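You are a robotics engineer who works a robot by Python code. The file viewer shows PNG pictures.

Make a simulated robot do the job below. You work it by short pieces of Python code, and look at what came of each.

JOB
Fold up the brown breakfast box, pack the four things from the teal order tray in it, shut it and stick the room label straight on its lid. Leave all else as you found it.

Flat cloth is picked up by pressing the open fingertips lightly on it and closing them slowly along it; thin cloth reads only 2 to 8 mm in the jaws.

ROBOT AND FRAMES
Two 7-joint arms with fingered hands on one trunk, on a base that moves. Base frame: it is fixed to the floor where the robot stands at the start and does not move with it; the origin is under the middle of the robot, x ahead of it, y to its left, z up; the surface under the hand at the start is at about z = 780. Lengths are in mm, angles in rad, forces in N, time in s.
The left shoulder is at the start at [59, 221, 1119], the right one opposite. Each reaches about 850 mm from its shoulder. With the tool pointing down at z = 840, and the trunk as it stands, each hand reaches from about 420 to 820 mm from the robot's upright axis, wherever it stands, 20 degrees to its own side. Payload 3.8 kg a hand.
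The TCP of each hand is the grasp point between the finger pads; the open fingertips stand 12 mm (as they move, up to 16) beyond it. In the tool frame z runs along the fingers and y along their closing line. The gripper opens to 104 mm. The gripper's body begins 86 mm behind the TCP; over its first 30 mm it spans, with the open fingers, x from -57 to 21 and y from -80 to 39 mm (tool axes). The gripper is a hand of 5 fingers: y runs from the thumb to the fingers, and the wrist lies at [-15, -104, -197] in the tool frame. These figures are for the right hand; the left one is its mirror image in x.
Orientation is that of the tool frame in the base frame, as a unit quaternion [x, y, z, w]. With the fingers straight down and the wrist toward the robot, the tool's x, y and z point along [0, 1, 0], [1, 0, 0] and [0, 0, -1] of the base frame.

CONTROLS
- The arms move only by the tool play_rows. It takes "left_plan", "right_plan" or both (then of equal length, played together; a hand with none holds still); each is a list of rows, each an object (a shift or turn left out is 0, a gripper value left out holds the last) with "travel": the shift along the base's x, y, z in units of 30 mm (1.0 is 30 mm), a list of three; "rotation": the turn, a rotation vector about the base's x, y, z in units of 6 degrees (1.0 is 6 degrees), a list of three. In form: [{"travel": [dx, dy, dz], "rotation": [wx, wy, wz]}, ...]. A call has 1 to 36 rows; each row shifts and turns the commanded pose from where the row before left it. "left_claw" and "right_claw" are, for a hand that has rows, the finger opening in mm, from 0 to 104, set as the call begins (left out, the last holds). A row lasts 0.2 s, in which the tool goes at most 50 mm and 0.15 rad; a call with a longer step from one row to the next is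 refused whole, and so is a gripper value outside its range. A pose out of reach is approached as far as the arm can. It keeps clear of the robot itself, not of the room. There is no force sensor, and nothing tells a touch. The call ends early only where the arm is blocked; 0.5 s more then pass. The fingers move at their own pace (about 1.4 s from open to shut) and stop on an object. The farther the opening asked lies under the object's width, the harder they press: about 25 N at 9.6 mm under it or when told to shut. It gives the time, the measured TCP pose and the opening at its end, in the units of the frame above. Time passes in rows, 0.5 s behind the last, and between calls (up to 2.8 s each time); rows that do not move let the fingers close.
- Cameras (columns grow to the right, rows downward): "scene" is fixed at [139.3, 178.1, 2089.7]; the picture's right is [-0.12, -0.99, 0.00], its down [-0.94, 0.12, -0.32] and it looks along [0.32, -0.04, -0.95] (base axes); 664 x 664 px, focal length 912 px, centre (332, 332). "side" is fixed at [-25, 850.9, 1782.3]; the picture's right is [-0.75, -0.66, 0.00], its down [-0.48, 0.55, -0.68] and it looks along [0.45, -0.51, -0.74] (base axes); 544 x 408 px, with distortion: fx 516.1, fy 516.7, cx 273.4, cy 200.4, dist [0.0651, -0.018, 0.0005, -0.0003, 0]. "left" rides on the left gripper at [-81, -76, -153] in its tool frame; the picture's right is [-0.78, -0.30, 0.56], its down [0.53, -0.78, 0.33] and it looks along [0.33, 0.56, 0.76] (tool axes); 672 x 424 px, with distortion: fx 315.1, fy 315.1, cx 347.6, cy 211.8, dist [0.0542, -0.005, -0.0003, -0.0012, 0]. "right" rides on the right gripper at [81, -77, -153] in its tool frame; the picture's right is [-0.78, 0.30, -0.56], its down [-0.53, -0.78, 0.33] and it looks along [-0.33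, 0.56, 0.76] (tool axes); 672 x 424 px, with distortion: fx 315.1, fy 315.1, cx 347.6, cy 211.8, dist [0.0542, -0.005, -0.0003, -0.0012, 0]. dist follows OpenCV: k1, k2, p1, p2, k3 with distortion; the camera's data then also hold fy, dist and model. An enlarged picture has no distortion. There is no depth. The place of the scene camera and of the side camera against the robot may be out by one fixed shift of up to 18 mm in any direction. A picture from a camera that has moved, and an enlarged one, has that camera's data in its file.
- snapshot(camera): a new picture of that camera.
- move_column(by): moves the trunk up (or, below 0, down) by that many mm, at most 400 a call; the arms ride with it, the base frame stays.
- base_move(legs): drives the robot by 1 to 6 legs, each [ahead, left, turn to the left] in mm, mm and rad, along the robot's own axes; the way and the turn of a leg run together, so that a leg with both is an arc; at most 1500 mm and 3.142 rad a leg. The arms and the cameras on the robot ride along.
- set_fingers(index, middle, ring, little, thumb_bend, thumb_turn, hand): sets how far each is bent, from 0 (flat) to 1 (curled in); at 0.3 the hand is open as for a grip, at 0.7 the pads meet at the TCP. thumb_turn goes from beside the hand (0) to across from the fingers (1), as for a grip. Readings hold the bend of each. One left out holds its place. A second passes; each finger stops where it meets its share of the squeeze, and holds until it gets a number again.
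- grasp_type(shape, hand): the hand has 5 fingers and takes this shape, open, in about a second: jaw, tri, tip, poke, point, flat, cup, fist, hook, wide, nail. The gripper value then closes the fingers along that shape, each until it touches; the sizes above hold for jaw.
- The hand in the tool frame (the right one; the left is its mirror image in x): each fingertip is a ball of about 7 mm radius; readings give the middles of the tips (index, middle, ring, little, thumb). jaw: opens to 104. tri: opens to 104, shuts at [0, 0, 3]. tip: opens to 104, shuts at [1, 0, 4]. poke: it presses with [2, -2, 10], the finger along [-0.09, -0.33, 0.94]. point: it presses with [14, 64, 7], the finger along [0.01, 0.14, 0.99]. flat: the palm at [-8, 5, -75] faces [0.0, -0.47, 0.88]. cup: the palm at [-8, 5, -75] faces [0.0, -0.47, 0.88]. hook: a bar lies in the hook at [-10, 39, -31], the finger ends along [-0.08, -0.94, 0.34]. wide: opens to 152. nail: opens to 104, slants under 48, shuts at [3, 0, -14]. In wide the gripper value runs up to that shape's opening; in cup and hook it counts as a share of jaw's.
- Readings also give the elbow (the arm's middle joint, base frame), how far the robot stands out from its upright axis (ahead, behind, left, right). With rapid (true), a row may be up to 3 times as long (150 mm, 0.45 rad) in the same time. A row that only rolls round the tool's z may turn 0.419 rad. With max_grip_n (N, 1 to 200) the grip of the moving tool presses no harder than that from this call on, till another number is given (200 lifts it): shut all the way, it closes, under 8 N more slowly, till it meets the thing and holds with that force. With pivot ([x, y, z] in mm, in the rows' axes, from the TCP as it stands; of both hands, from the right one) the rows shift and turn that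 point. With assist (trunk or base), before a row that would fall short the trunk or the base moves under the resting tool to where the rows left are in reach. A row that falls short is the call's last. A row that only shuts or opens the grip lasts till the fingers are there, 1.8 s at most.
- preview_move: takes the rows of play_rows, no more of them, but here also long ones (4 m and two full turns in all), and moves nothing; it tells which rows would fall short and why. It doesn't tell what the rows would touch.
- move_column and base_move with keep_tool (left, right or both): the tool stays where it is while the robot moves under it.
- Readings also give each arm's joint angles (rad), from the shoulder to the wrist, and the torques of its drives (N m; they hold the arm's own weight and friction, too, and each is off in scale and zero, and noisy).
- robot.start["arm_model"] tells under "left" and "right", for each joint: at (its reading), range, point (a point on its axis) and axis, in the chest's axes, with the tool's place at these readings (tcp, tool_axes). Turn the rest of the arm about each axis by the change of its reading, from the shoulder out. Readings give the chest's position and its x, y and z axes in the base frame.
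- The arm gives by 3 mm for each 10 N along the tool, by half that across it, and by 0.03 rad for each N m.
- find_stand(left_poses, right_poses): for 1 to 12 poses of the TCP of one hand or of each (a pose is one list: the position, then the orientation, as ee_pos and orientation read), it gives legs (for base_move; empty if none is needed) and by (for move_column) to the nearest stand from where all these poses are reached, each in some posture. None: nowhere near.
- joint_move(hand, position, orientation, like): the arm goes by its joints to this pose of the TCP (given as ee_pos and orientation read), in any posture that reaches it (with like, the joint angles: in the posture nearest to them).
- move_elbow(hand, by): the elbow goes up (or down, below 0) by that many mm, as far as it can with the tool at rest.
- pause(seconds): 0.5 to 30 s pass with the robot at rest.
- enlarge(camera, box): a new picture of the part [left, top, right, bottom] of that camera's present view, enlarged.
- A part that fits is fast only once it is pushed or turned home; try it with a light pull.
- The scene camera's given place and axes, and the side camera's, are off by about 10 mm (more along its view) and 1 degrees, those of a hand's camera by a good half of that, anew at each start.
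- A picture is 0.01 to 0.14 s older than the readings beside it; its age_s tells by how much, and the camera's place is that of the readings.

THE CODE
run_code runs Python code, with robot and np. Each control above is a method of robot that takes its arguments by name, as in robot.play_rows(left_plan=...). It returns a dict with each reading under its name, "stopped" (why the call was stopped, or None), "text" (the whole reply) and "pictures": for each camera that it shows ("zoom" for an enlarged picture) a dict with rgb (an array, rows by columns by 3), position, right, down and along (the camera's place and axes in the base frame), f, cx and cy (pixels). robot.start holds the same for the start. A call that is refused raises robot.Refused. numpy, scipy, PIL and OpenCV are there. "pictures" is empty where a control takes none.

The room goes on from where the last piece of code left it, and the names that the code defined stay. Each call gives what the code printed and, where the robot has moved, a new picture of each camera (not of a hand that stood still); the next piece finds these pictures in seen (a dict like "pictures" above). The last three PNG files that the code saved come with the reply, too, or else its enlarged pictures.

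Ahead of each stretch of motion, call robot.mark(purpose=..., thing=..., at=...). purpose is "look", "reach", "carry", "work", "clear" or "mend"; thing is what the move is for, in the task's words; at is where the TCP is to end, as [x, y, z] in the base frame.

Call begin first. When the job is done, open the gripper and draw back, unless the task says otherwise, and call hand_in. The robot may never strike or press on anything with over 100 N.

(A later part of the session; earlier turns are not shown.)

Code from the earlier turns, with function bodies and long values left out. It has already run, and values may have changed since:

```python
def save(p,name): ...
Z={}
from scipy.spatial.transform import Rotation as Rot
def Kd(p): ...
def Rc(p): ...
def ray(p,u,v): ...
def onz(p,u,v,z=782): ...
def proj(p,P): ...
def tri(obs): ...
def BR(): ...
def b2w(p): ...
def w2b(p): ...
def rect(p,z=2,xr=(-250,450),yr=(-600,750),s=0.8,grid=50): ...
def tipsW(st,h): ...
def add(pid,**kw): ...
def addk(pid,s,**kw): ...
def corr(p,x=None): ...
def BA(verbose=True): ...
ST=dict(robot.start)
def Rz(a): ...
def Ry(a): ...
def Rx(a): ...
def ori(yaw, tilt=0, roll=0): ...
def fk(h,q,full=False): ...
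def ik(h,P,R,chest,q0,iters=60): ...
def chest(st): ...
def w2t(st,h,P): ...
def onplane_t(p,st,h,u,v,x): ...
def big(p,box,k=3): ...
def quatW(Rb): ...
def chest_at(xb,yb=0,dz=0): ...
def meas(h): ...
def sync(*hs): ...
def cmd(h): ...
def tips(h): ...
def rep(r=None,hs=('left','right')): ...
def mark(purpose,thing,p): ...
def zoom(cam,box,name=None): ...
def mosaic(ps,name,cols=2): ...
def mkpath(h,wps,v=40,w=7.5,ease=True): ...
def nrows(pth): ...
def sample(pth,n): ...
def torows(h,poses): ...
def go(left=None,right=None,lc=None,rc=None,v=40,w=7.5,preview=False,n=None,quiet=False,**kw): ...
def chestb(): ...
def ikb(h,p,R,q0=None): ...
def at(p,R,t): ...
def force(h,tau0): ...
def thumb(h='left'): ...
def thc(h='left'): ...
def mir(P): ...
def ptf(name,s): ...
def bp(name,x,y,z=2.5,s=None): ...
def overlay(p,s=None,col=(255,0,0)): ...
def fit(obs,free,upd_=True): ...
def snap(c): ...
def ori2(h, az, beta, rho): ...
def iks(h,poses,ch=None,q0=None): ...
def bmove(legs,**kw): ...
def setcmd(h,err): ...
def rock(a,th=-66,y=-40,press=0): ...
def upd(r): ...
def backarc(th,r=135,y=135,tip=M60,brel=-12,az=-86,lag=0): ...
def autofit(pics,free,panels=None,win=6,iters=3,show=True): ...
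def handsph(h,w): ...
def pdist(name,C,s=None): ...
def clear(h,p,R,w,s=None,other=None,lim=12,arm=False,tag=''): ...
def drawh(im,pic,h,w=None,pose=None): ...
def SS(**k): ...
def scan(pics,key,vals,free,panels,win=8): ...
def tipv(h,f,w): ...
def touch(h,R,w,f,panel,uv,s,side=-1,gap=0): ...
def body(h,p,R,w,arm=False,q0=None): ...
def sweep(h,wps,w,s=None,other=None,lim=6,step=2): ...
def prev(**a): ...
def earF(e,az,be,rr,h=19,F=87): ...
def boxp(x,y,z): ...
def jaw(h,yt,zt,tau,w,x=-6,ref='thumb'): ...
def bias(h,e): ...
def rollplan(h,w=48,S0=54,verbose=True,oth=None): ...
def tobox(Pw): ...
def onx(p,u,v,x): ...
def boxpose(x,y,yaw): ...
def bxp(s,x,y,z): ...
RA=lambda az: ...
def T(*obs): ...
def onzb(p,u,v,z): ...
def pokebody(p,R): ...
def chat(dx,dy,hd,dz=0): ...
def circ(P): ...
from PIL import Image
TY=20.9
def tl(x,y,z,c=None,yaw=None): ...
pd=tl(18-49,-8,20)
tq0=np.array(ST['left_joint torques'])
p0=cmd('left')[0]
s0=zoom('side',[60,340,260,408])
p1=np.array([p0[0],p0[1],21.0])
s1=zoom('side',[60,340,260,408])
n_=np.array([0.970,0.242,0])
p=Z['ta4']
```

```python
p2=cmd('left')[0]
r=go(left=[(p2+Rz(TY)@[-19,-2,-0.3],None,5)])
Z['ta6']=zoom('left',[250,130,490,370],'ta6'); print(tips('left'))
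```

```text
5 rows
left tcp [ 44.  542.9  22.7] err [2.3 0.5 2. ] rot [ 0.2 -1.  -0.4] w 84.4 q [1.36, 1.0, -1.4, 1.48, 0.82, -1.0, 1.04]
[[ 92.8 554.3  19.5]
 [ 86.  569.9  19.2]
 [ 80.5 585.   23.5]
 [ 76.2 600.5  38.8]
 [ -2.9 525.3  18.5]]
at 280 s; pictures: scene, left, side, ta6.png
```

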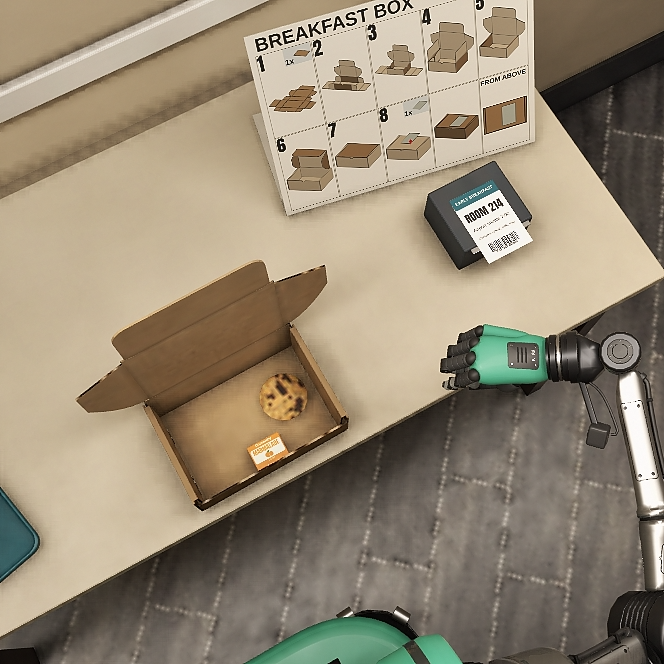

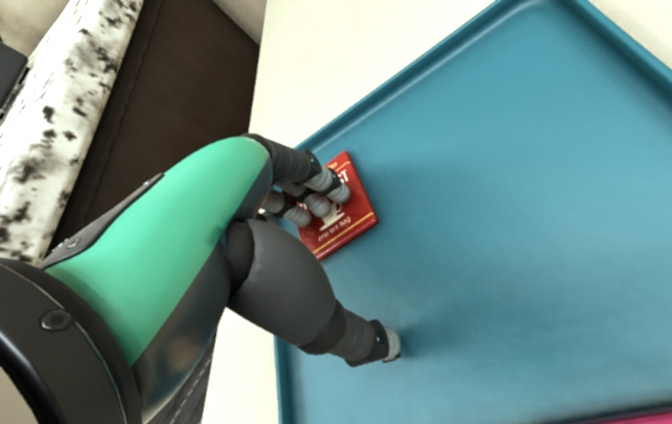

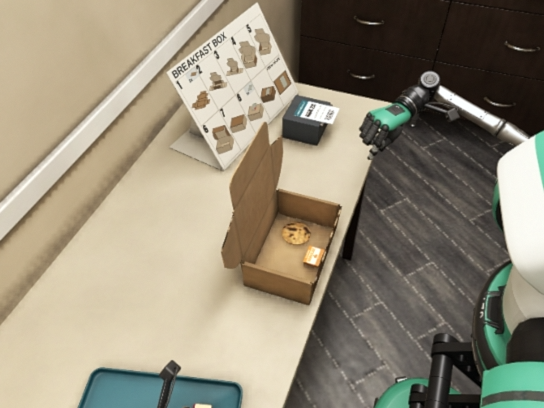

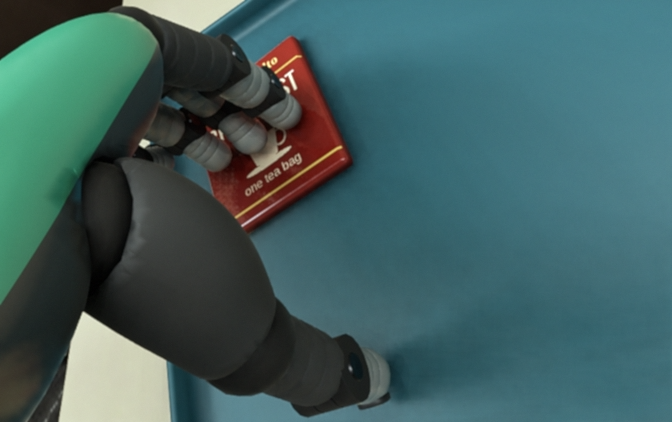

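```python
p=Z['ta6']
for z in (9.5,11.5):
    C={}
    for nm,(u,v) in dict(FR=(293,36),NR=(354,161),Nmid=(248,231)).items():
        P=onzb(p,u,v,z); C[nm]=P; print(nm,P,round(P@n_,1))
    d=C['FR']-C['NR']; e=C['Nmid']-C['NR']; print(np.linalg.norm(d),np.degrees(np.arctan2(d[1],d[0])),np.degrees(np.arctan2(e[1],e[0]))-90)
    c=(C['FR']+C['NR'])/2+Rz(21)@[0,30.5,0]; print('centre',c)
    print('rim',onzb(p,238,3,z+7.5)@n_)
# check: projected fingertips
for t in tipsW(ST,'left'): print(proj(corr(p),t))
```

```text
FR [130.4 556.1   9.5] 261.1
NR [ 66.7 530.    9.5] 193.0
Nmid [ 48.5 577.3   9.5] 186.8
68.80173069646877 22.24968325869084 21.0634317200917
centre [ 87.6 571.5   9.5]
rim 289.9976258510067
FR [128.7 554.7  11.5] 259.1
NR [ 65.8 529.   11.5] 191.8
Nmid [ 47.8 575.7  11.5] 185.7
67.96901685995799 22.249683258690844 21.063431720091657
centre [ 86.3 570.3  11.5]
rim 287.57202079646896
[[282.7 103.6]]
[[250.4 129.7]]
[[213.2 147.7]]
[[155.8 153.8]]
[[365.1 370.3]]
at 280 s; pictures: none, as the robot has not moved
```

```python
TC=np.array([87,571,0.]); TY=21.5
pg=tl(-1,-10,16.2); print(pg)
mark('reach','tea sachet',pg)
p2=cmd('left')[0]
r=go(left=[(p2+[1,0.5,10],None,6),(pg+[-6,-2,17],ori(TY),16),(pg+[-1.5,0,12],None,5),(pg+[-1.5,0,0.8],None,4)])
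Z['ta6']=zoom('left',[250,130,490,370],'ta6'); print(tips('left'))
```

```text
[ 89.7 561.3  16.2]
10 rows
left tcp [ 91.2 558.8  16. ] err [ 2.9 -2.5 -1. ] rot [-0.2 -0.2 -0.1] w 85.3 q [1.38, 0.84, -1.36, 1.17, 0.89, -0.95, 0.88]
[[139.7 571.   12. ]
 [132.7 586.5  12.1]
 [126.9 601.5  16.1]
 [122.6 617.1  31.3]
 [ 44.5 540.4  12.5]]
at 283 s; pictures: scene, left, side, ta6.png
```

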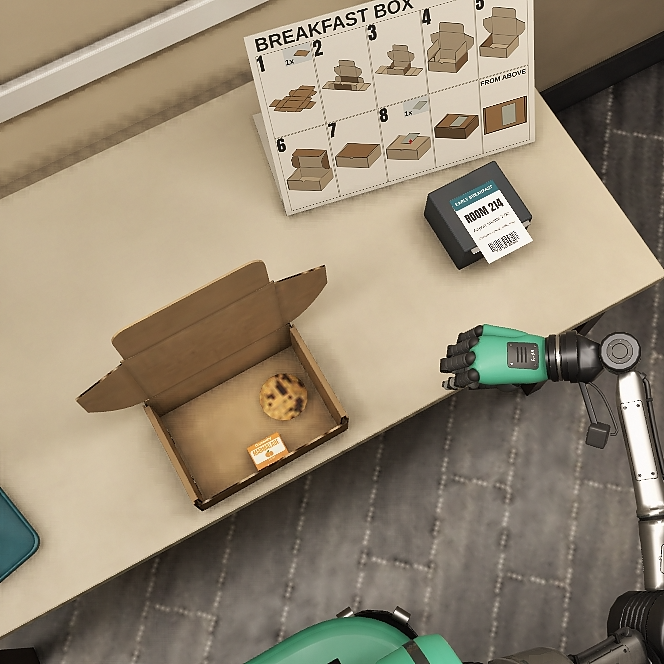

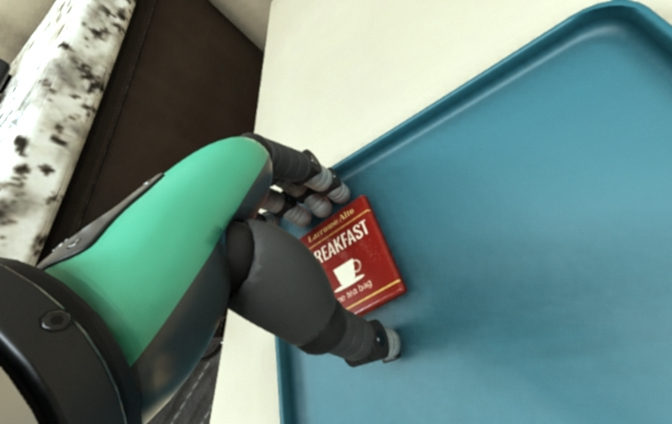

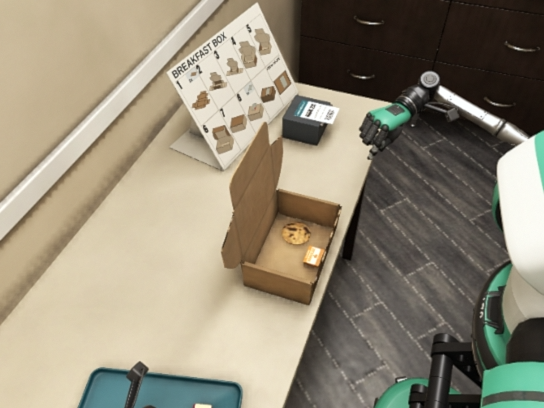

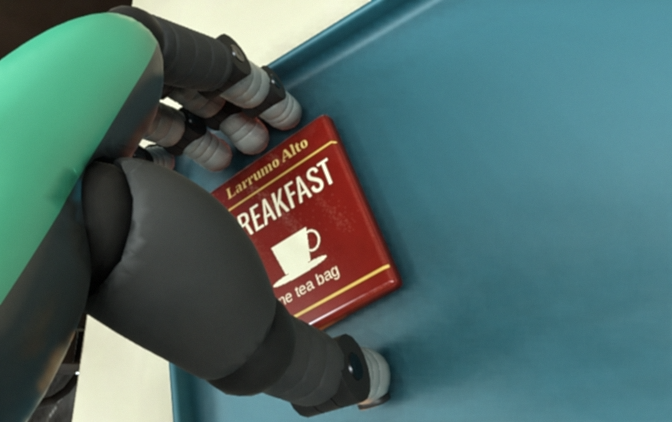

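```python
p2=cmd('left')[0]+[-1,2,-0.8]
r=go(left=[(p2,None,3),(p2,None,1,4)],lc=50,max_grip_n=8)
print(tips('left'))
mark('carry','tea sachet',boxp(10,46,14))
r=go(left=[(p2+[0,0,24],None,8)])
Z['ta6']=zoom('left',[250,130,490,370],'ta6'); print(tips('left'))
```

```text
6 rows
left tcp [ 88.  562.4  16. ] err [ 0.7 -0.9 -0.2] rot [-0.2 -0.2 -0.1] w 66.0 q [1.38, 0.85, -1.36, 1.17, 0.89, -0.94, 0.88]
[[127.  570.9  12.5]
 [120.8 587.3  12.4]
 [114.  601.3  15.8]
 [106.8 614.5  27.9]
 [ 50.  547.   13.7]]
4 rows
left tcp [ 89.  562.2  41. ] err [ 1.7 -1.1  0.8] rot [-0.2 -0.2 -0.1] w 50.7 q [1.43, 0.87, -1.38, 1.22, 0.92, -0.98, 0.88]
[[122.2 568.7  37.9]
 [114.8 584.1  36.5]
 [110.  599.9  41.4]
 [105.7 614.6  52.6]
 [ 58.3 550.3  37.4]]
at 285 s; pictures: scene, left, side, ta6.png
```

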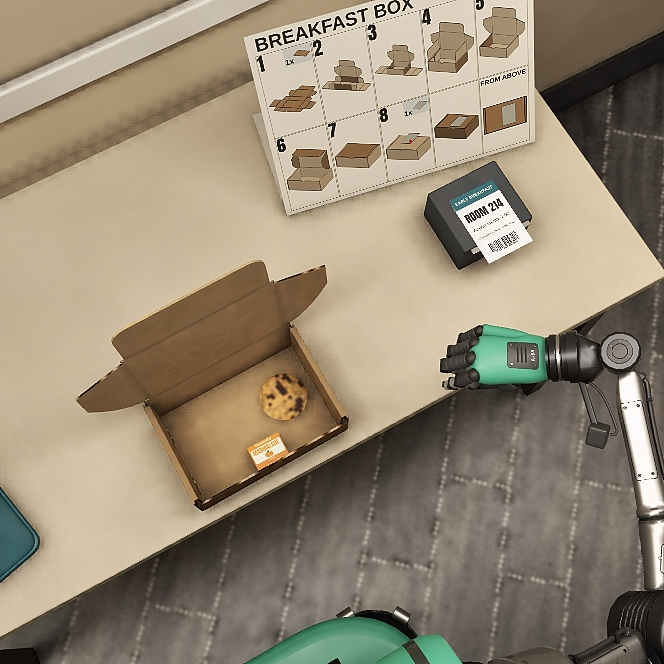

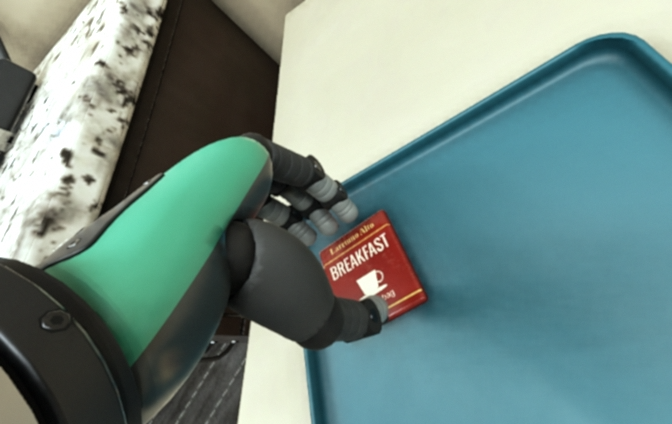

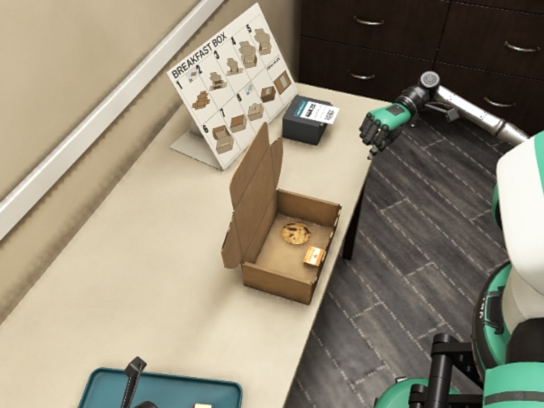

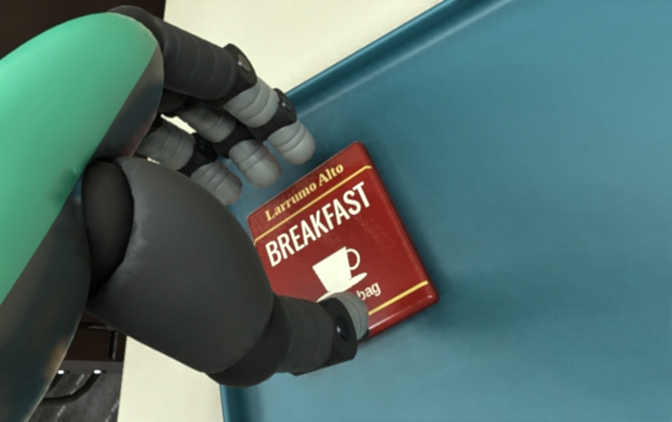

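```python
p=Z['ta6']
for z in (9.5,):
    C={}
    for nm,(u,v) in dict(FL=(244,216),FR=(361,139),NR=(440,297),Nmid=(372,334)).items():
        P=onzb(p,u,v,z); C[nm]=P; print(nm,P,round(P@n_,1))
    d=C['FR']-C['NR']; e=C['FL']-C['FR']; print(np.linalg.norm(d),np.linalg.norm(e),np.degrees(np.arctan2(d[1],d[0])),np.degrees(np.arctan2(e[1],e[0]))-90)
    c=(C['FL']+C['NR'])/2; print('centre',c)
Z['ta7']=zoom('left',[370,250,440,320],'ta7')
print(ST['left_bend'])
```

```text
FL [105.1 615.5   9.5] 250.9
FR [127.9 557.4   9.5] 259.0
NR [ 64.8 531.1   9.5] 191.3
Nmid [ 54.1 556.5   9.5] 187.2
68.43557042542821 62.40396143771588 22.619445146202466 21.437506788611955
centre [ 84.9 573.3   9.5]
[0.5, 0.51, 0.51, 0.51, 0.51, 1.0]
at 285 s; pictures: ta7.png
```

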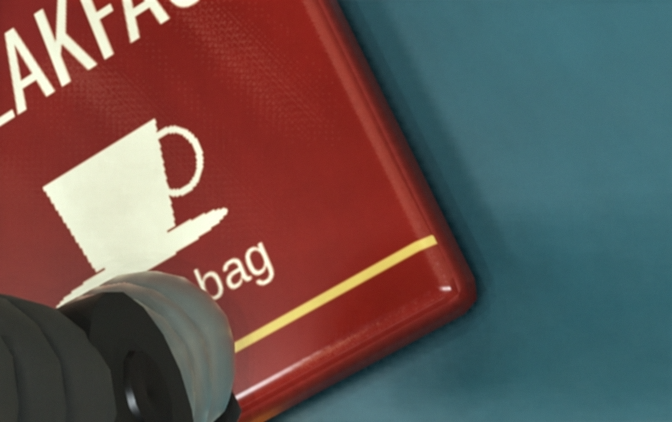

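```python
pg=np.array([81.0,579.6,15.0]); Rg=ori(21.7,-1.0)
mark('mend','tea sachet',pg)
e=np.array([1.5,-1,0])
r=go(left=[(pg-e+[0,0,20],Rg,6),(pg-e+[0,0,8],None,6),(pg-e,None,3)],lc=78,max_grip_n=200)
print(tips('left'))
Z['ta6']=zoom('left',[250,130,490,370],'ta6')
```

```text
9 rows
left tcp [ 82.3 580.   16.2] err [ 2.8 -0.6  1.2] rot [-0.2 -0.5 -0. ] w 79.1 q [1.39, 0.88, -1.38, 1.17, 0.94, -0.93, 0.84]
[[126.5 591.1  10.7]
 [120.9 607.3  12. ]
 [114.8 622.2  14.4]
 [110.1 637.2  29.2]
 [ 38.8 563.5  13.2]]
at 287 s; pictures: scene, left, side, ta6.png
```

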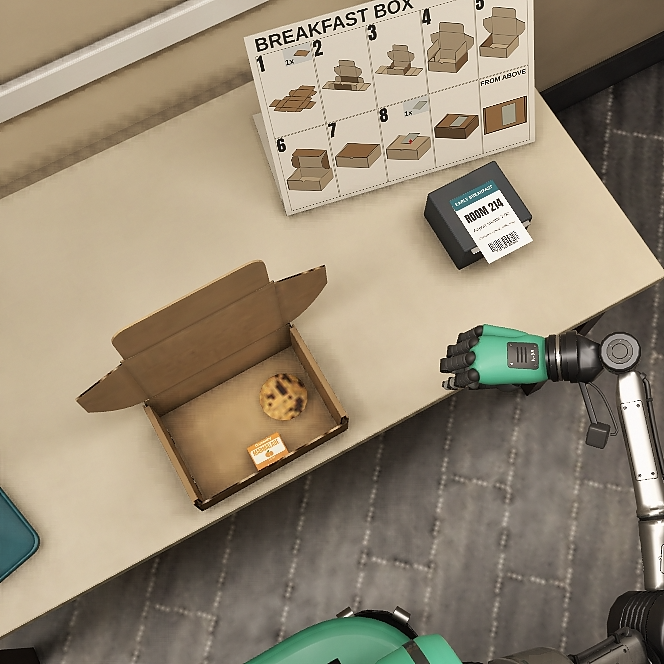

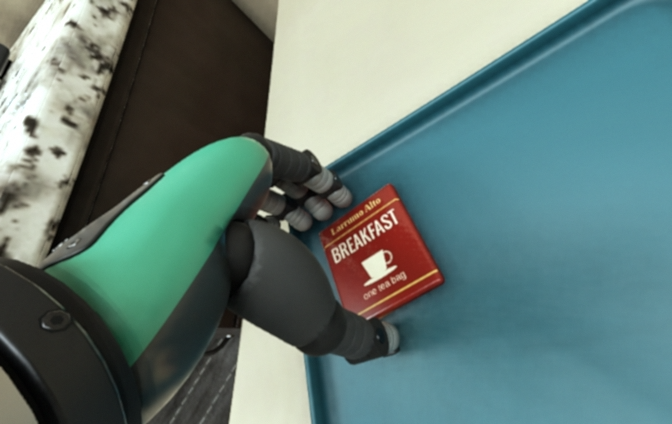

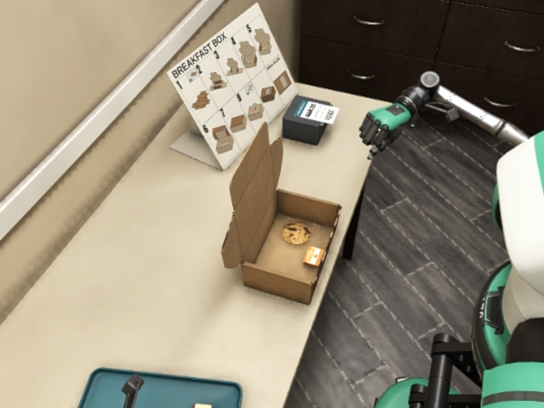

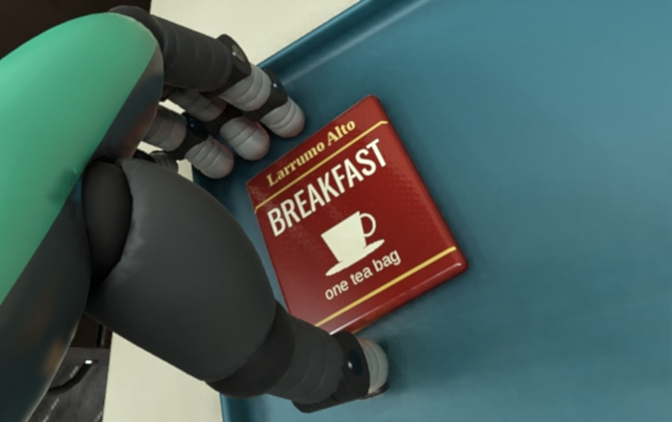

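```python
p2=cmd('left')[0]+[-0.8,-0.3,0]
r=go(left=[(p2,None,3),(p2,None,1,6)],lc=50,max_grip_n=6)
t=tips('left'); print(t); d_=np.array([0.929,0.370,0]); print(t@d_, ST['left_bend'])
Z['ta6']=zoom('left',[250,130,490,370],'ta6')
Z['ta7']=zoom('left',[330,280,420,370],'ta7')
Z['ta8']=zoom('left',[290,170,380,250],'ta8')
```

```text
8 rows
left tcp [ 81.1 579.1  15. ] err [ 2.4 -1.2  0. ] rot [-0.2 -0.5 -0.2] w 65.8 q [1.39, 0.89, -1.38, 1.18, 0.94, -0.93, 0.84]
[[121.2 587.8  10.9]
 [114.7 603.5  12.1]
 [104.  617.4  14. ]
 [100.3 631.5  26.1]
 [ 43.  564.8  12.3]]
[330.1 329.8 325.  326.8 248.9] [0.45, 0.45, 0.49, 0.49, 0.45, 0.99]
at 290 s; pictures: scene, left, side, ta6.png, ta7.png, ta8.png
```

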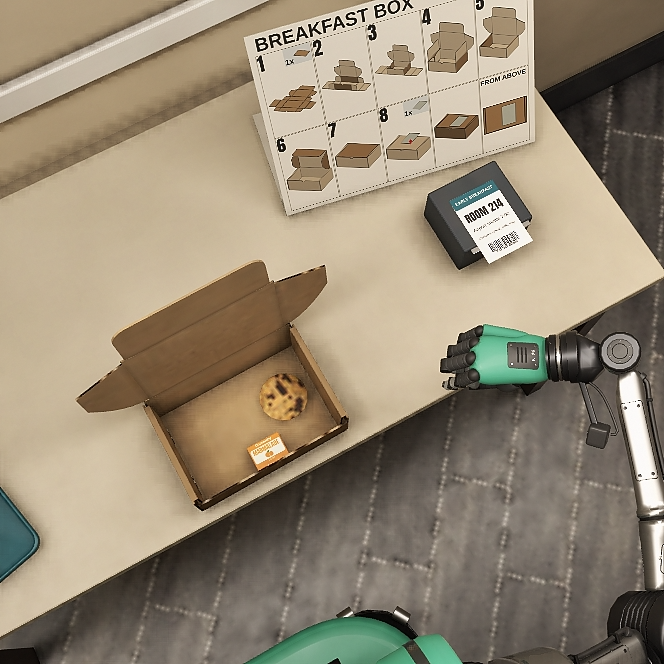

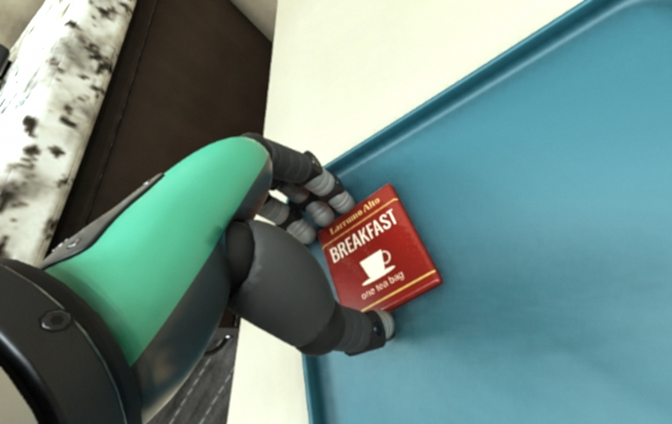

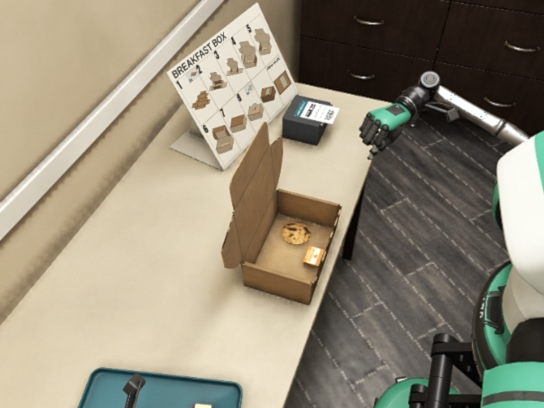

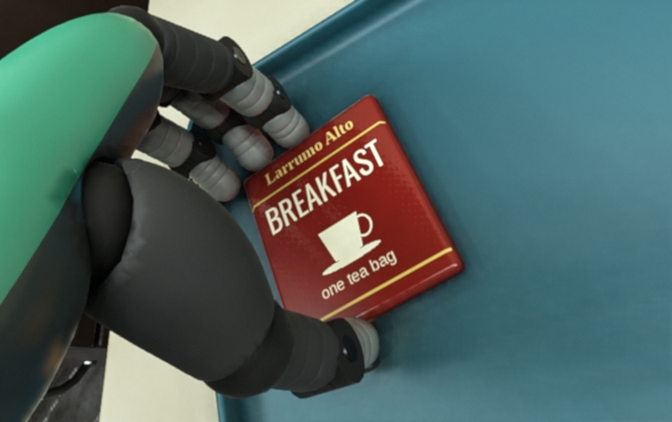

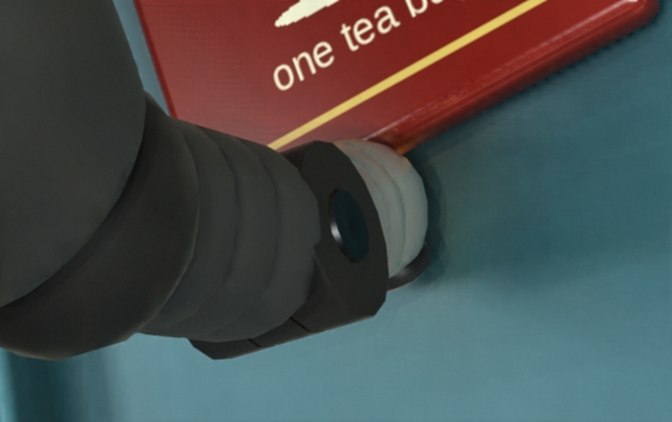

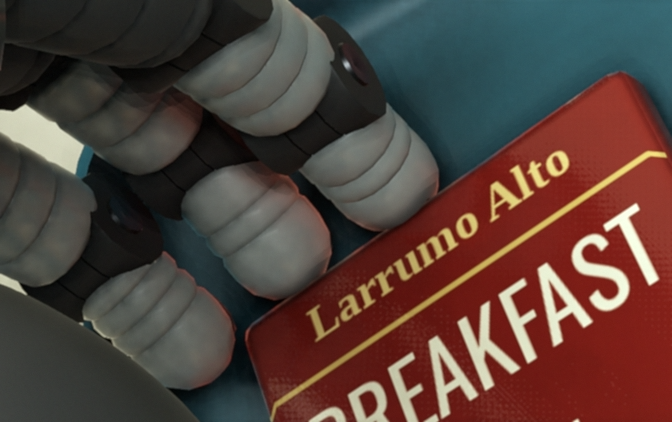

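```python
mark('carry','tea sachet',boxp(10,46,14))
p2=cmd('left')[0]
r=go(left=[(p2+[0,0,6],None,2),(p2+[0,0,22],None,6)])
t=tips('left'); print(t); print(t@d_, ST['left_bend'])
Z['ta6']=zoom('left',[250,130,490,370],'ta6')
```

```text
7 rows
left tcp [ 79.8 578.9  35.1] err [ 1.1 -1.4 -1.9] rot [-0.2 -0.2 -0.2] w 56.3 q [1.41, 0.91, -1.36, 1.21, 0.95, -0.98, 0.83]
[[115.4 586.4  30.1]
 [110.5 602.5  30.5]
 [ 98.8 616.   33.1]
 [ 94.5 630.2  46.1]
 [ 46.4 565.4  32.4]]
[324.2 325.6 319.7 321.  252.3] [0.48, 0.47, 0.52, 0.52, 0.5, 1.0]
at 291 s; pictures: scene, left, side, ta6.png
```

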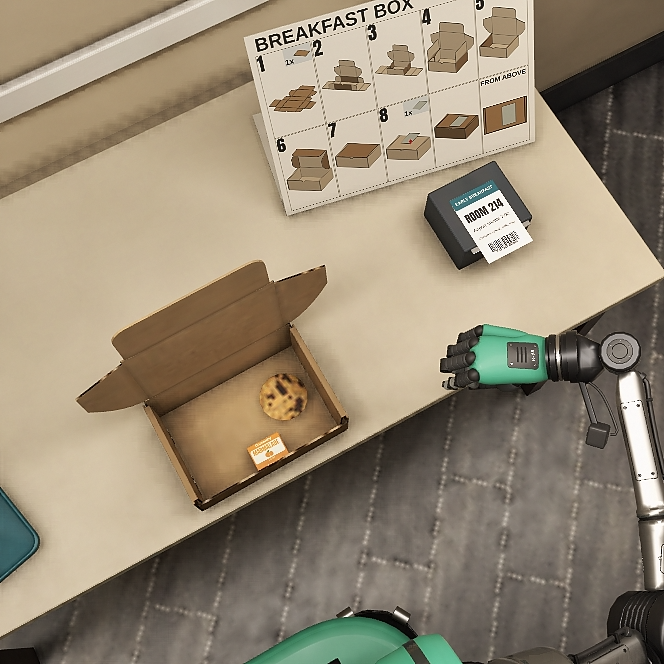

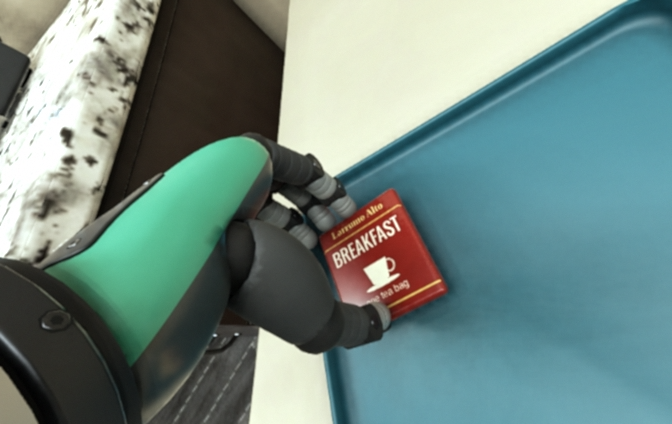

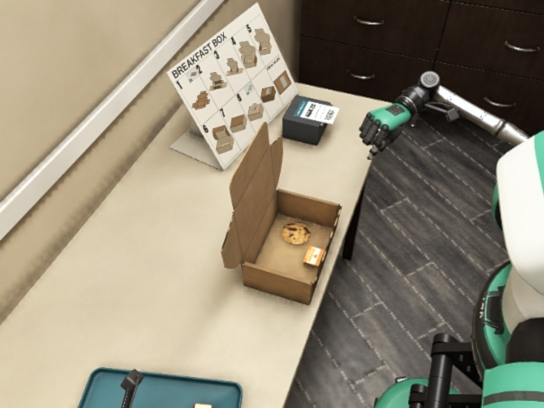

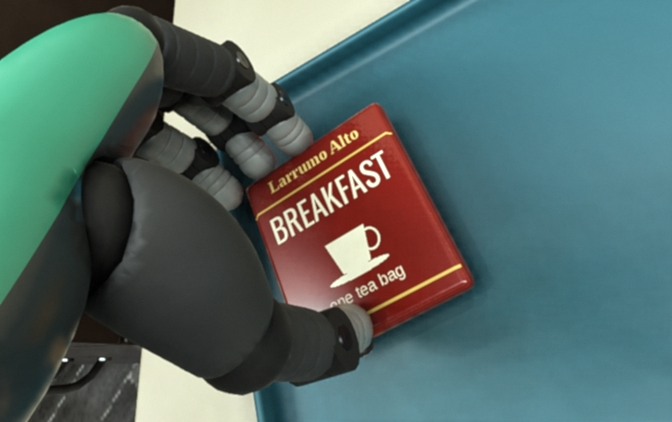

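```python
Z['ta7']=zoom('left',[330,270,420,360],'ta7')
Z['ta8']=zoom('left',[300,170,460,330],'ta8')
import cv2
def feat(p):
    g=cv2.cvtColor(p['rgb'].astype('uint8'),cv2.COLOR_RGB2GRAY); r=p['rgb'].astype(int)
    m=((r[...,0]-r[...,1]>45)&(r[...,0]-r[...,2]>45)).astype('uint8'); m=cv2.morphologyEx(m,cv2.MORPH_CLOSE,np.ones((25,25),'uint8'))
    n,l,s,_=cv2.connectedComponentsWithStats(m); k=1+np.argmax(s[1:,4]); m=(l==k).astype('uint8')*255
    return cv2.SIFT_create(contrastThreshold=0.02).detectAndCompute(g,m)
def teapose(p,ref=None):
    ref=Z['ta2']; k1,d1=feat(ref); k2,d2=feat(p)
    ms=[m for m,n in cv2.BFMatcher().knnMatch(d1,d2,k=2) if m.distance<0.8*n.distance]
    a=np.array([k1[m.queryIdx].pt for m in ms]); b=np.array([k2[m.trainIdx].pt for m in ms])
    H,inl=cv2.findHomography(a,b,cv2.RANSAC,2.0); inl=inl.ravel()>0
    X=np.array([Rz(-20.9)@(onzb(ref,u,v,9.3)-[111,586.4,9.3]) for u,v in a[inl]]); b=b[inl]
    from scipy.optimize import least_squares
    cp=corr(p)
    def f(x):
        P=X@Rot.from_rotvec(x[3:]).as_matrix().T+x[:3]
        return (proj(cp,np.array([b2w(q) for q in P]))-b).ravel()
    x0=np.r_[meas('left')[0]-[0,0,8],0,0,np.arctan2(meas('left')[1][1,1],meas('left')[1][0,1])]
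    s=least_squares(f,x0,x_scale=[1,1,1,.02,.02,.02]); R=Rot.from_rotvec(s.x[3:]).as_matrix()
    print(inl.sum(),'pts rms',np.sqrt((s.fun**2).mean()).round(2),'centre',s.x[:3],'ypr',Rot.from_matrix(R).as_euler('ZYX',degrees=True))
    for nm,c in dict(FL=(34,31),FR=(34,-31),NR=(-34,-31),NL=(-34,31)).items(): print(nm,R@[c[0],c[1],0]+s.x[:3])
    return s.x[:3],R
tp=teapose(Z['ta8']); print((tips('left')-tp[0])@tp[1])
```

```text
144 pts rms 0.35 centre [ 77.9 571.9  27.3] ypr [21.1 -4.1 -0.2]
FL [ 98.3 613.   29.6]
FR [120.7 555.2  29.8]
NR [ 57.4 530.7  25. ]
NL [ 35.1 588.6  24.8]
[[ 40.4  -0.   -0.1]
 [ 41.6  16.8   0.3]
 [ 35.8  33.6   3.3]
 [ 37.8  48.4  16.3]
 [-31.2   5.3   7.3]]
at 291 s; pictures: ta7.png, ta8.png
```

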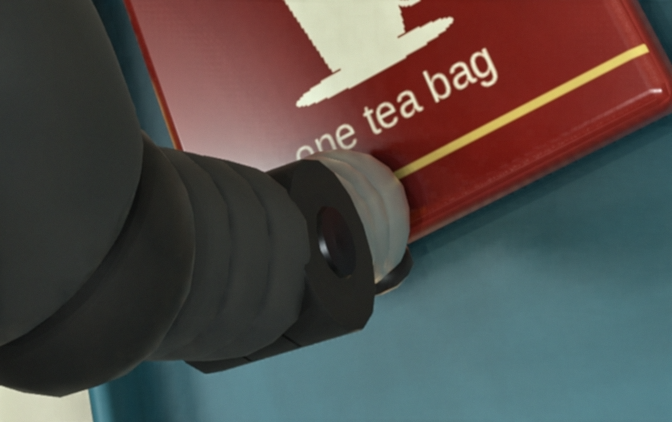

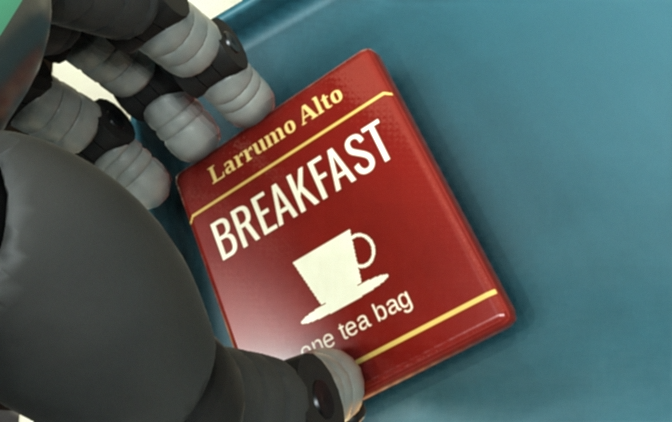

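```python
r=upd(robot.pause(seconds=1.5)); rep(r,['left'])
Z['ta8']=zoom('left',[300,170,460,330],'ta8')
tp=teapose(Z['ta8']); print((tips('left')-tp[0])@tp[1]); print(ST['left_bend'])
```

```text
left tcp [ 79.8 578.7  34.9] err [ 1.1 -1.6 -2.1] rot [-0.2 -0.2 -0.2] w 56.1 q [1.41, 0.91, -1.36, 1.21, 0.95, -0.97, 0.83]
152 pts rms 0.37 centre [ 78.1 571.6  27.1] ypr [21.4 -3.9 -0.1]
FL [ 98.4 612.9  29.4]
FR [121.  555.1  29.5]
NR [ 57.8 530.4  24.9]
NL [ 35.2 588.2  24.8]
[[ 40.2  -0.1  -0. ]
 [ 41.5  16.7   0.3]
 [ 34.5  33.    3.8]
 [ 37.8  48.4  16.3]
 [-31.4   5.5   7.2]]
[0.48, 0.47, 0.52, 0.52, 0.5, 1.0]
at 293 s; pictures: scene, side, ta8.png
```

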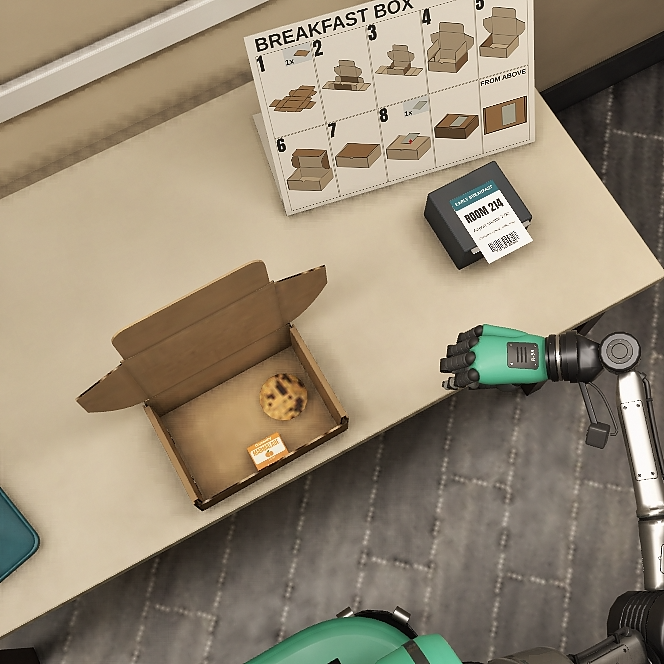

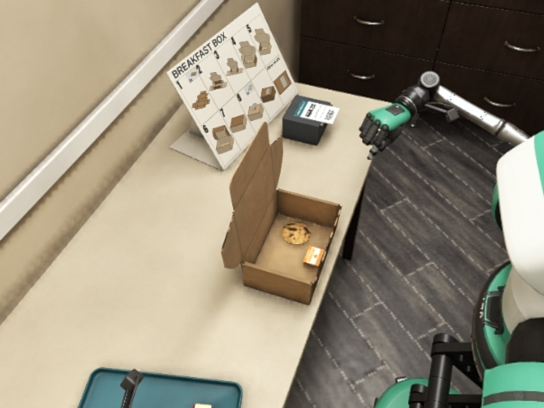

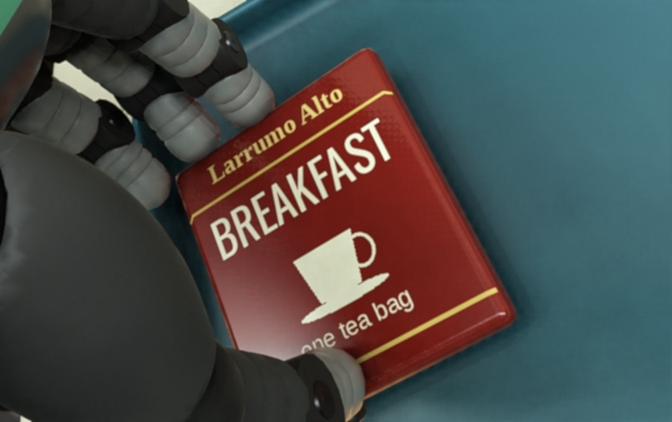

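```python
Z['bx']=zoom('scene',[140,330,360,520],'bx')
for yw,x,y in [(0,15,50),(0,15,47),(-5,15,48),(-8,15,50)]:
    for w in (58,70):
        clear('left',boxp(x,y,17.5),ori(yw,-1),w,tag=f'{yw} {w}')
iks('left',[(boxp(15,50,17),ori(0)),(boxp(0,50,118),ori(0))])
```

```text
0 58 left [-65.9  56.1  17.5] ['floor:middletip 4', 'B:middle2 0', 'eBL:little2 12', 'spL:palm 7', 'IL:palm 7', 'table:middletip 6']
0 70 left [-65.9  56.1  17.5] ['floor:middletip 3', 'B:middle2 -1', 'eBL:little2 12', 'spL:palm 7', 'IL:palm 7', 'table:middletip 6']
0 58 left [-65.9  53.1  17.5] ['floor:middletip 4', 'B:middle2 0', 'spL:palm 10', 'IL:palm 9', 'table:middletip 6']
0 70 left [-65.9  53.1  17.5] ['floor:middletip 3', 'B:middle2 -1', 'spL:palm 10', 'IL:palm 9', 'table:middletip 6']
-5 58 left [-65.9  54.1  17.5] ['floor:middletip 4', 'B:middle2 -1', 'lid:ring2 12', 'IL:palm 11', 'table:middletip 6']
-5 70 left [-65.9  54.1  17.5] ['floor:middletip 3', 'B:middle2 -2', 'lid:ring2 11', 'IL:palm 11', 'table:middletip 6']
-8 58 left [-65.9  56.1  17.5] ['floor:middletip 4', 'B:middle2 -1', 'lid:ring2 11', 'spL:palm 12', 'IL:palm 11', 'table:middletip 6']
-8 70 left [-65.9  56.1  17.5] ['floor:middletip 3', 'B:middle2 -2', 'lid:ring2 10', 'spL:palm 12', 'IL:palm 11', 'table:middletip 6']
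[-65.9  56.1  17. ] [1.36, 0.02, -1.52, 1.41, 0.55, -1.44, 1.42] 0.0 0.0 elbow [-261.8  387.   232. ] wrist [-170.4   71.1  214.3]
[-80.9  56.  118. ] [1.73, 0.05, -1.63, 1.55, 0.91, -1.48, 1.54] 0.0 0.0 elbow [-240.7  395.   335.1] wrist [-185.4   71.   315.3]
at 293 s; pictures: bx.png
```

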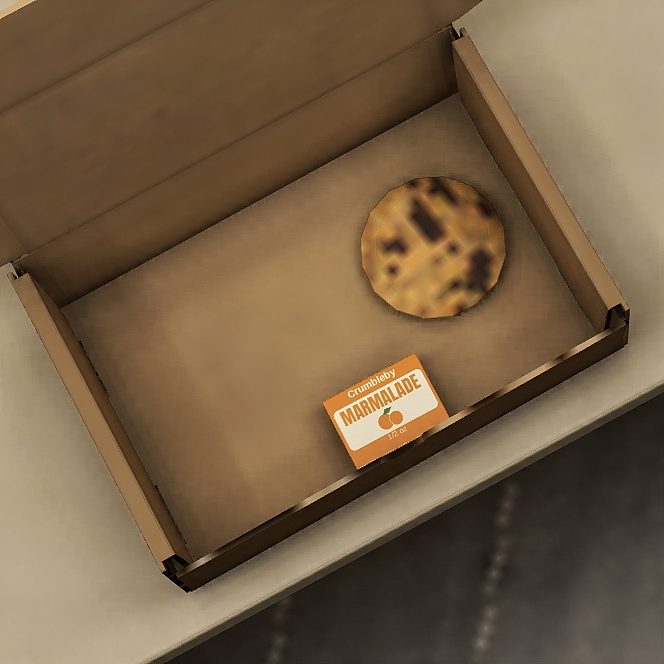

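```python
p=Z['bx']
for u,v in [(323,401),(415,354),(357,469)]: print('jam',tobox(b2w(onzb(p,u,v,17))))
print('cookie',tobox(b2w(onzb(p,433,247,9))))
for u,v in [(62,305),(458,93)]: print('floor corner',tobox(b2w(onzb(p,u,v,2.3))))
for yw,x,y,t in [(0,12,52,1),(3,12,51,2),(0,13,52,3)]:
    for w in (58,70):
        clear('left',boxp(x,y,17.5),ori(yw,t),w,tag=f'{yw} {w}')
```

```text
jam [-28.8  24.3  17. ]
jam [-30.2 -24.7  17. ]
jam [-65.5  25.2  17. ]
cookie [ 13.9 -57.6   9. ]
floor corner [ 78.3 113.8   2.3]
floor corner [  78.9 -106.1    2.3]
0 58 left [-68.9  58.1  17.5] ['floor:thumbtip 5', 'B:middle2 4', 'eBL:little2 10', 'SL:palm 11', 'spL:palm 6', 'IL:little2 5', 'table:thumbtip 7']
0 70 left [-68.9  58.1  17.5] ['floor:thumbtip 5', 'B:middle2 3', 'eBL:little2 10', 'SL:palm 11', 'spL:palm 6', 'IL:little2 5', 'table:thumbtip 7']
3 58 left [-68.9  57.1  17.5] ['floor:thumbtip 4', 'B:middle2 6', 'eBL:little2 9', 'SL:little2 11', 'spL:palm 6', 'IL:little2 5', 'table:thumbtip 7']
3 70 left [-68.9  57.1  17.5] ['floor:thumbtip 4', 'B:middle2 4', 'eBL:little2 9', 'SL:little2 11', 'spL:palm 6', 'IL:little2 5', 'table:thumbtip 6']
0 58 left [-67.9  58.1  17.5] ['floor:thumbtip 3', 'B:middle2 5', 'eBL:little2 10', 'SL:little2 12', 'spL:little2 7', 'IL:little2 5', 'table:thumbtip 6']
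0 70 left [-67.9  58.1  17.5] ['floor:thumbtip 3', 'B:middle2 4', 'eBL:little2 10', 'SL:little2 12', 'spL:little2 7', 'IL:little2 5', 'table:thumbtip 6']
at 293 s; pictures: none, as the robot has not moved
```

```python
pt=boxp(12,51,19); Rt=ori(0.4,1)
mark('carry','tea sachet',pt)
wp=[((70,565,60),None,14),((-10,420,95),ori(14,-1),32),((-88,255,122),ori(6,-1),32),((-88,90,122),ori(-3,0),32),((-80,58,105),ori(-2,1),22),((pt[0]-3,pt[1],70),Rt,20),((pt[0]-2,pt[1],36),Rt,14)]
sweep('left',wp,58,lim=12)
r=go(left=wp)
Z['ta8']=zoom('left',[300,170,460,330],'ta8')
tp=teapose(Z['ta8']); print(tobox(b2w(tp[0])))
```

```text
sweep left 26 {'lid': (9, 'middle2', 24), 'spL': (8, 'little2', 25), 'IL': (7, 'little2', 25), 'B': (7, 'middle2', 25), 'eBL': (11, 'little2', 25)}
26 rows
left tcp [-71.4  56.3  32.9] err [-0.5 -0.8 -3.1] rot [-0.2 -0.3  0. ] w 56.2 q [1.45, 0.04, -1.58, 1.47, 0.61, -1.45, 1.5]
141 pts rms 0.36 centre [-75.   49.1  23.1] ypr [-0.  -6.2 -0.2]
FL [-41.2  80.1  26.7]
FR [-41.2  18.1  26.9]
NR [-108.8   18.1   19.5]
NL [-108.8   80.1   19.3]
[ 5.8 43.1 23.1]
at 299 s; pictures: scene, left, side, ta8.png
```

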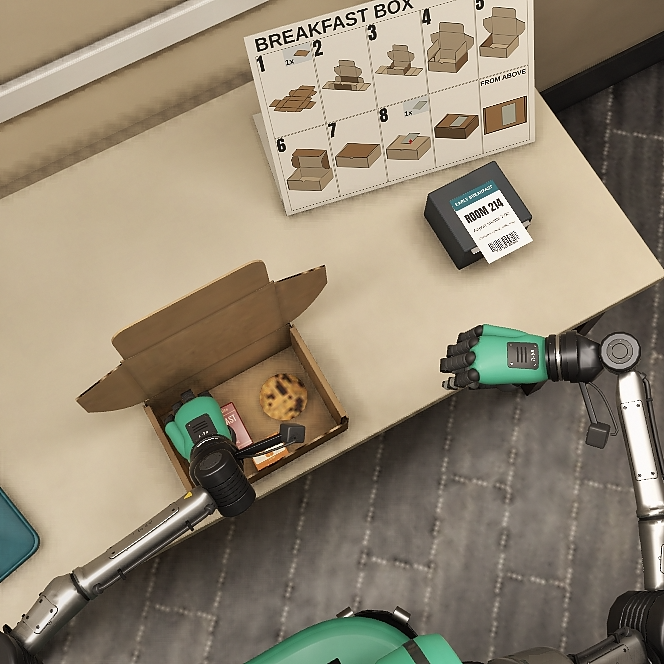

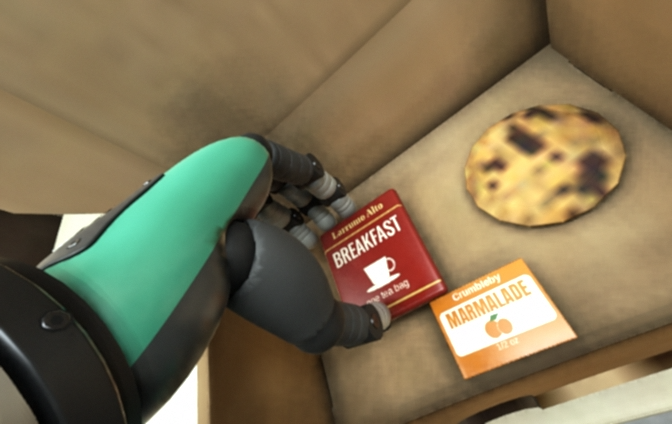

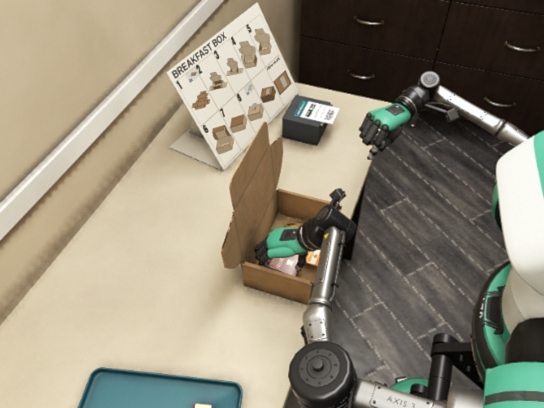

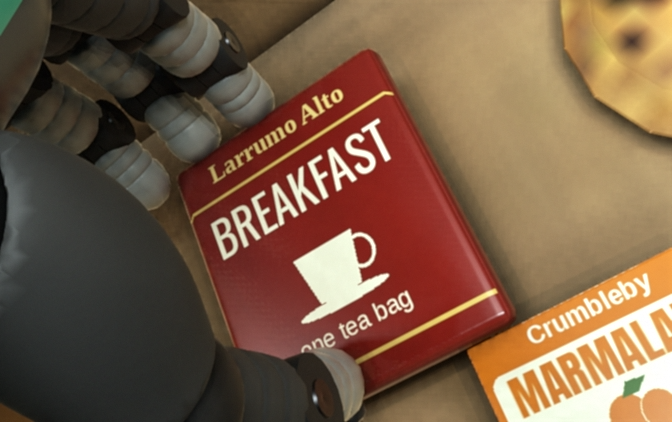

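```python
p2=cmd('left')[0]
r=go(left=[(p2+[3,0.5,-2],None,3),(p2+[3.5,0.5,-13.5],None,4)])
Z['ta8']=zoom('left',[300,170,460,330],'ta8')
tp=teapose(Z['ta8']); print(tobox(b2w(tp[0])))
```

```text
6 rows
left tcp [-66.6  56.3  21.6] err [ 0.8 -1.3 -0.9] rot [-0.2 -0.3  0. ] w 55.8 q [1.43, 0.03, -1.59, 1.44, 0.6, -1.42, 1.5]
159 pts rms 0.38 centre [-71.3  48.9  11.9] ypr [ 0.7 -6.2 -0.5]
FL [-37.8  80.3  15.3]
FR [-37.2  18.3  15.8]
NR [-104.8   17.5    8.5]
NL [-105.4   79.5    8. ]
[ 9.5 42.8 11.9]
at 300 s; pictures: scene, left, side, ta8.png
```

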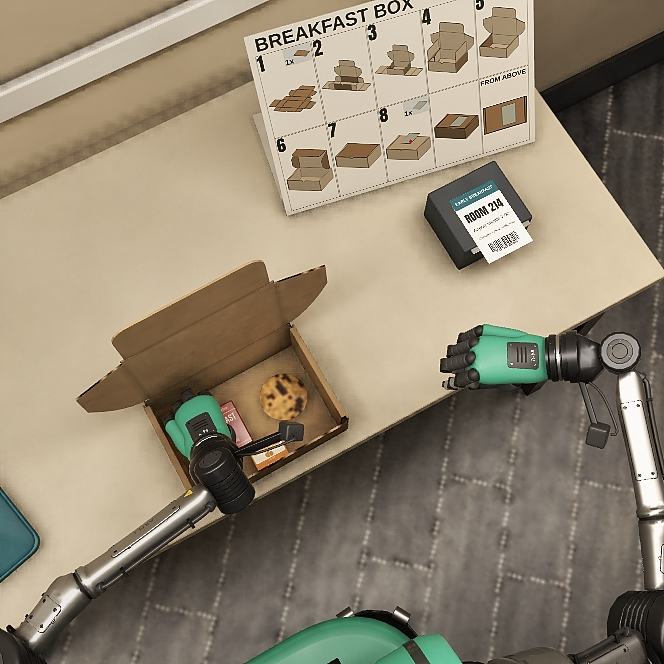

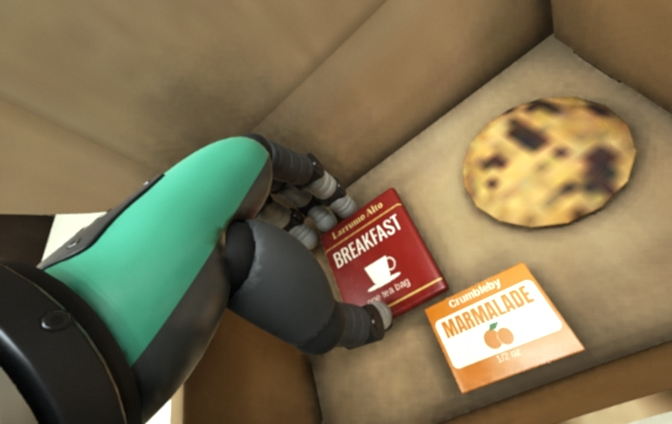

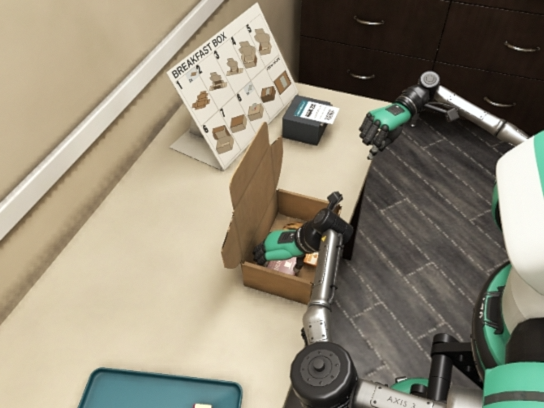

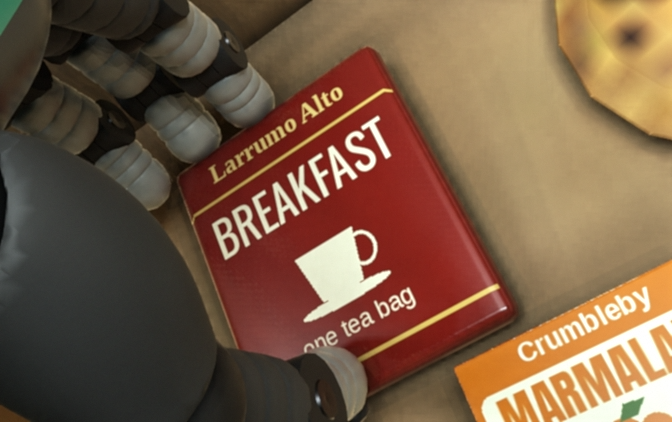

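```python
mark('clear','tea sachet',(-85,60,118))
p2=cmd('left')[0]
go(left=[(p2+[-1.5,0,1],None,1,3)],lc=72,max_grip_n=200,quiet=True)
mark('reach','berry bar',(-49.5,451.3,17))
r=go(left=[(p2+[-4,0,22],None,12),((-76,56,85),ori(-2,1),30),((-88,85,122),ori(-3)),((-88,255,122),ori(6)),((-60,420,85),ori(14)),((-50.5,451.3,42),ori(14),22)],lc=54)
Z['ba1']=snap('left')
```

```text
17 rows
left tcp [-51.6 452.5  40. ] err [-1.1  1.2 -2. ] rot [-0.4 -0.1 -0.2] w 53.3 q [1.36, 1.14, -1.43, 1.98, 0.73, -1.16, 1.24]
at 306 s; pictures: scene, left, side
```

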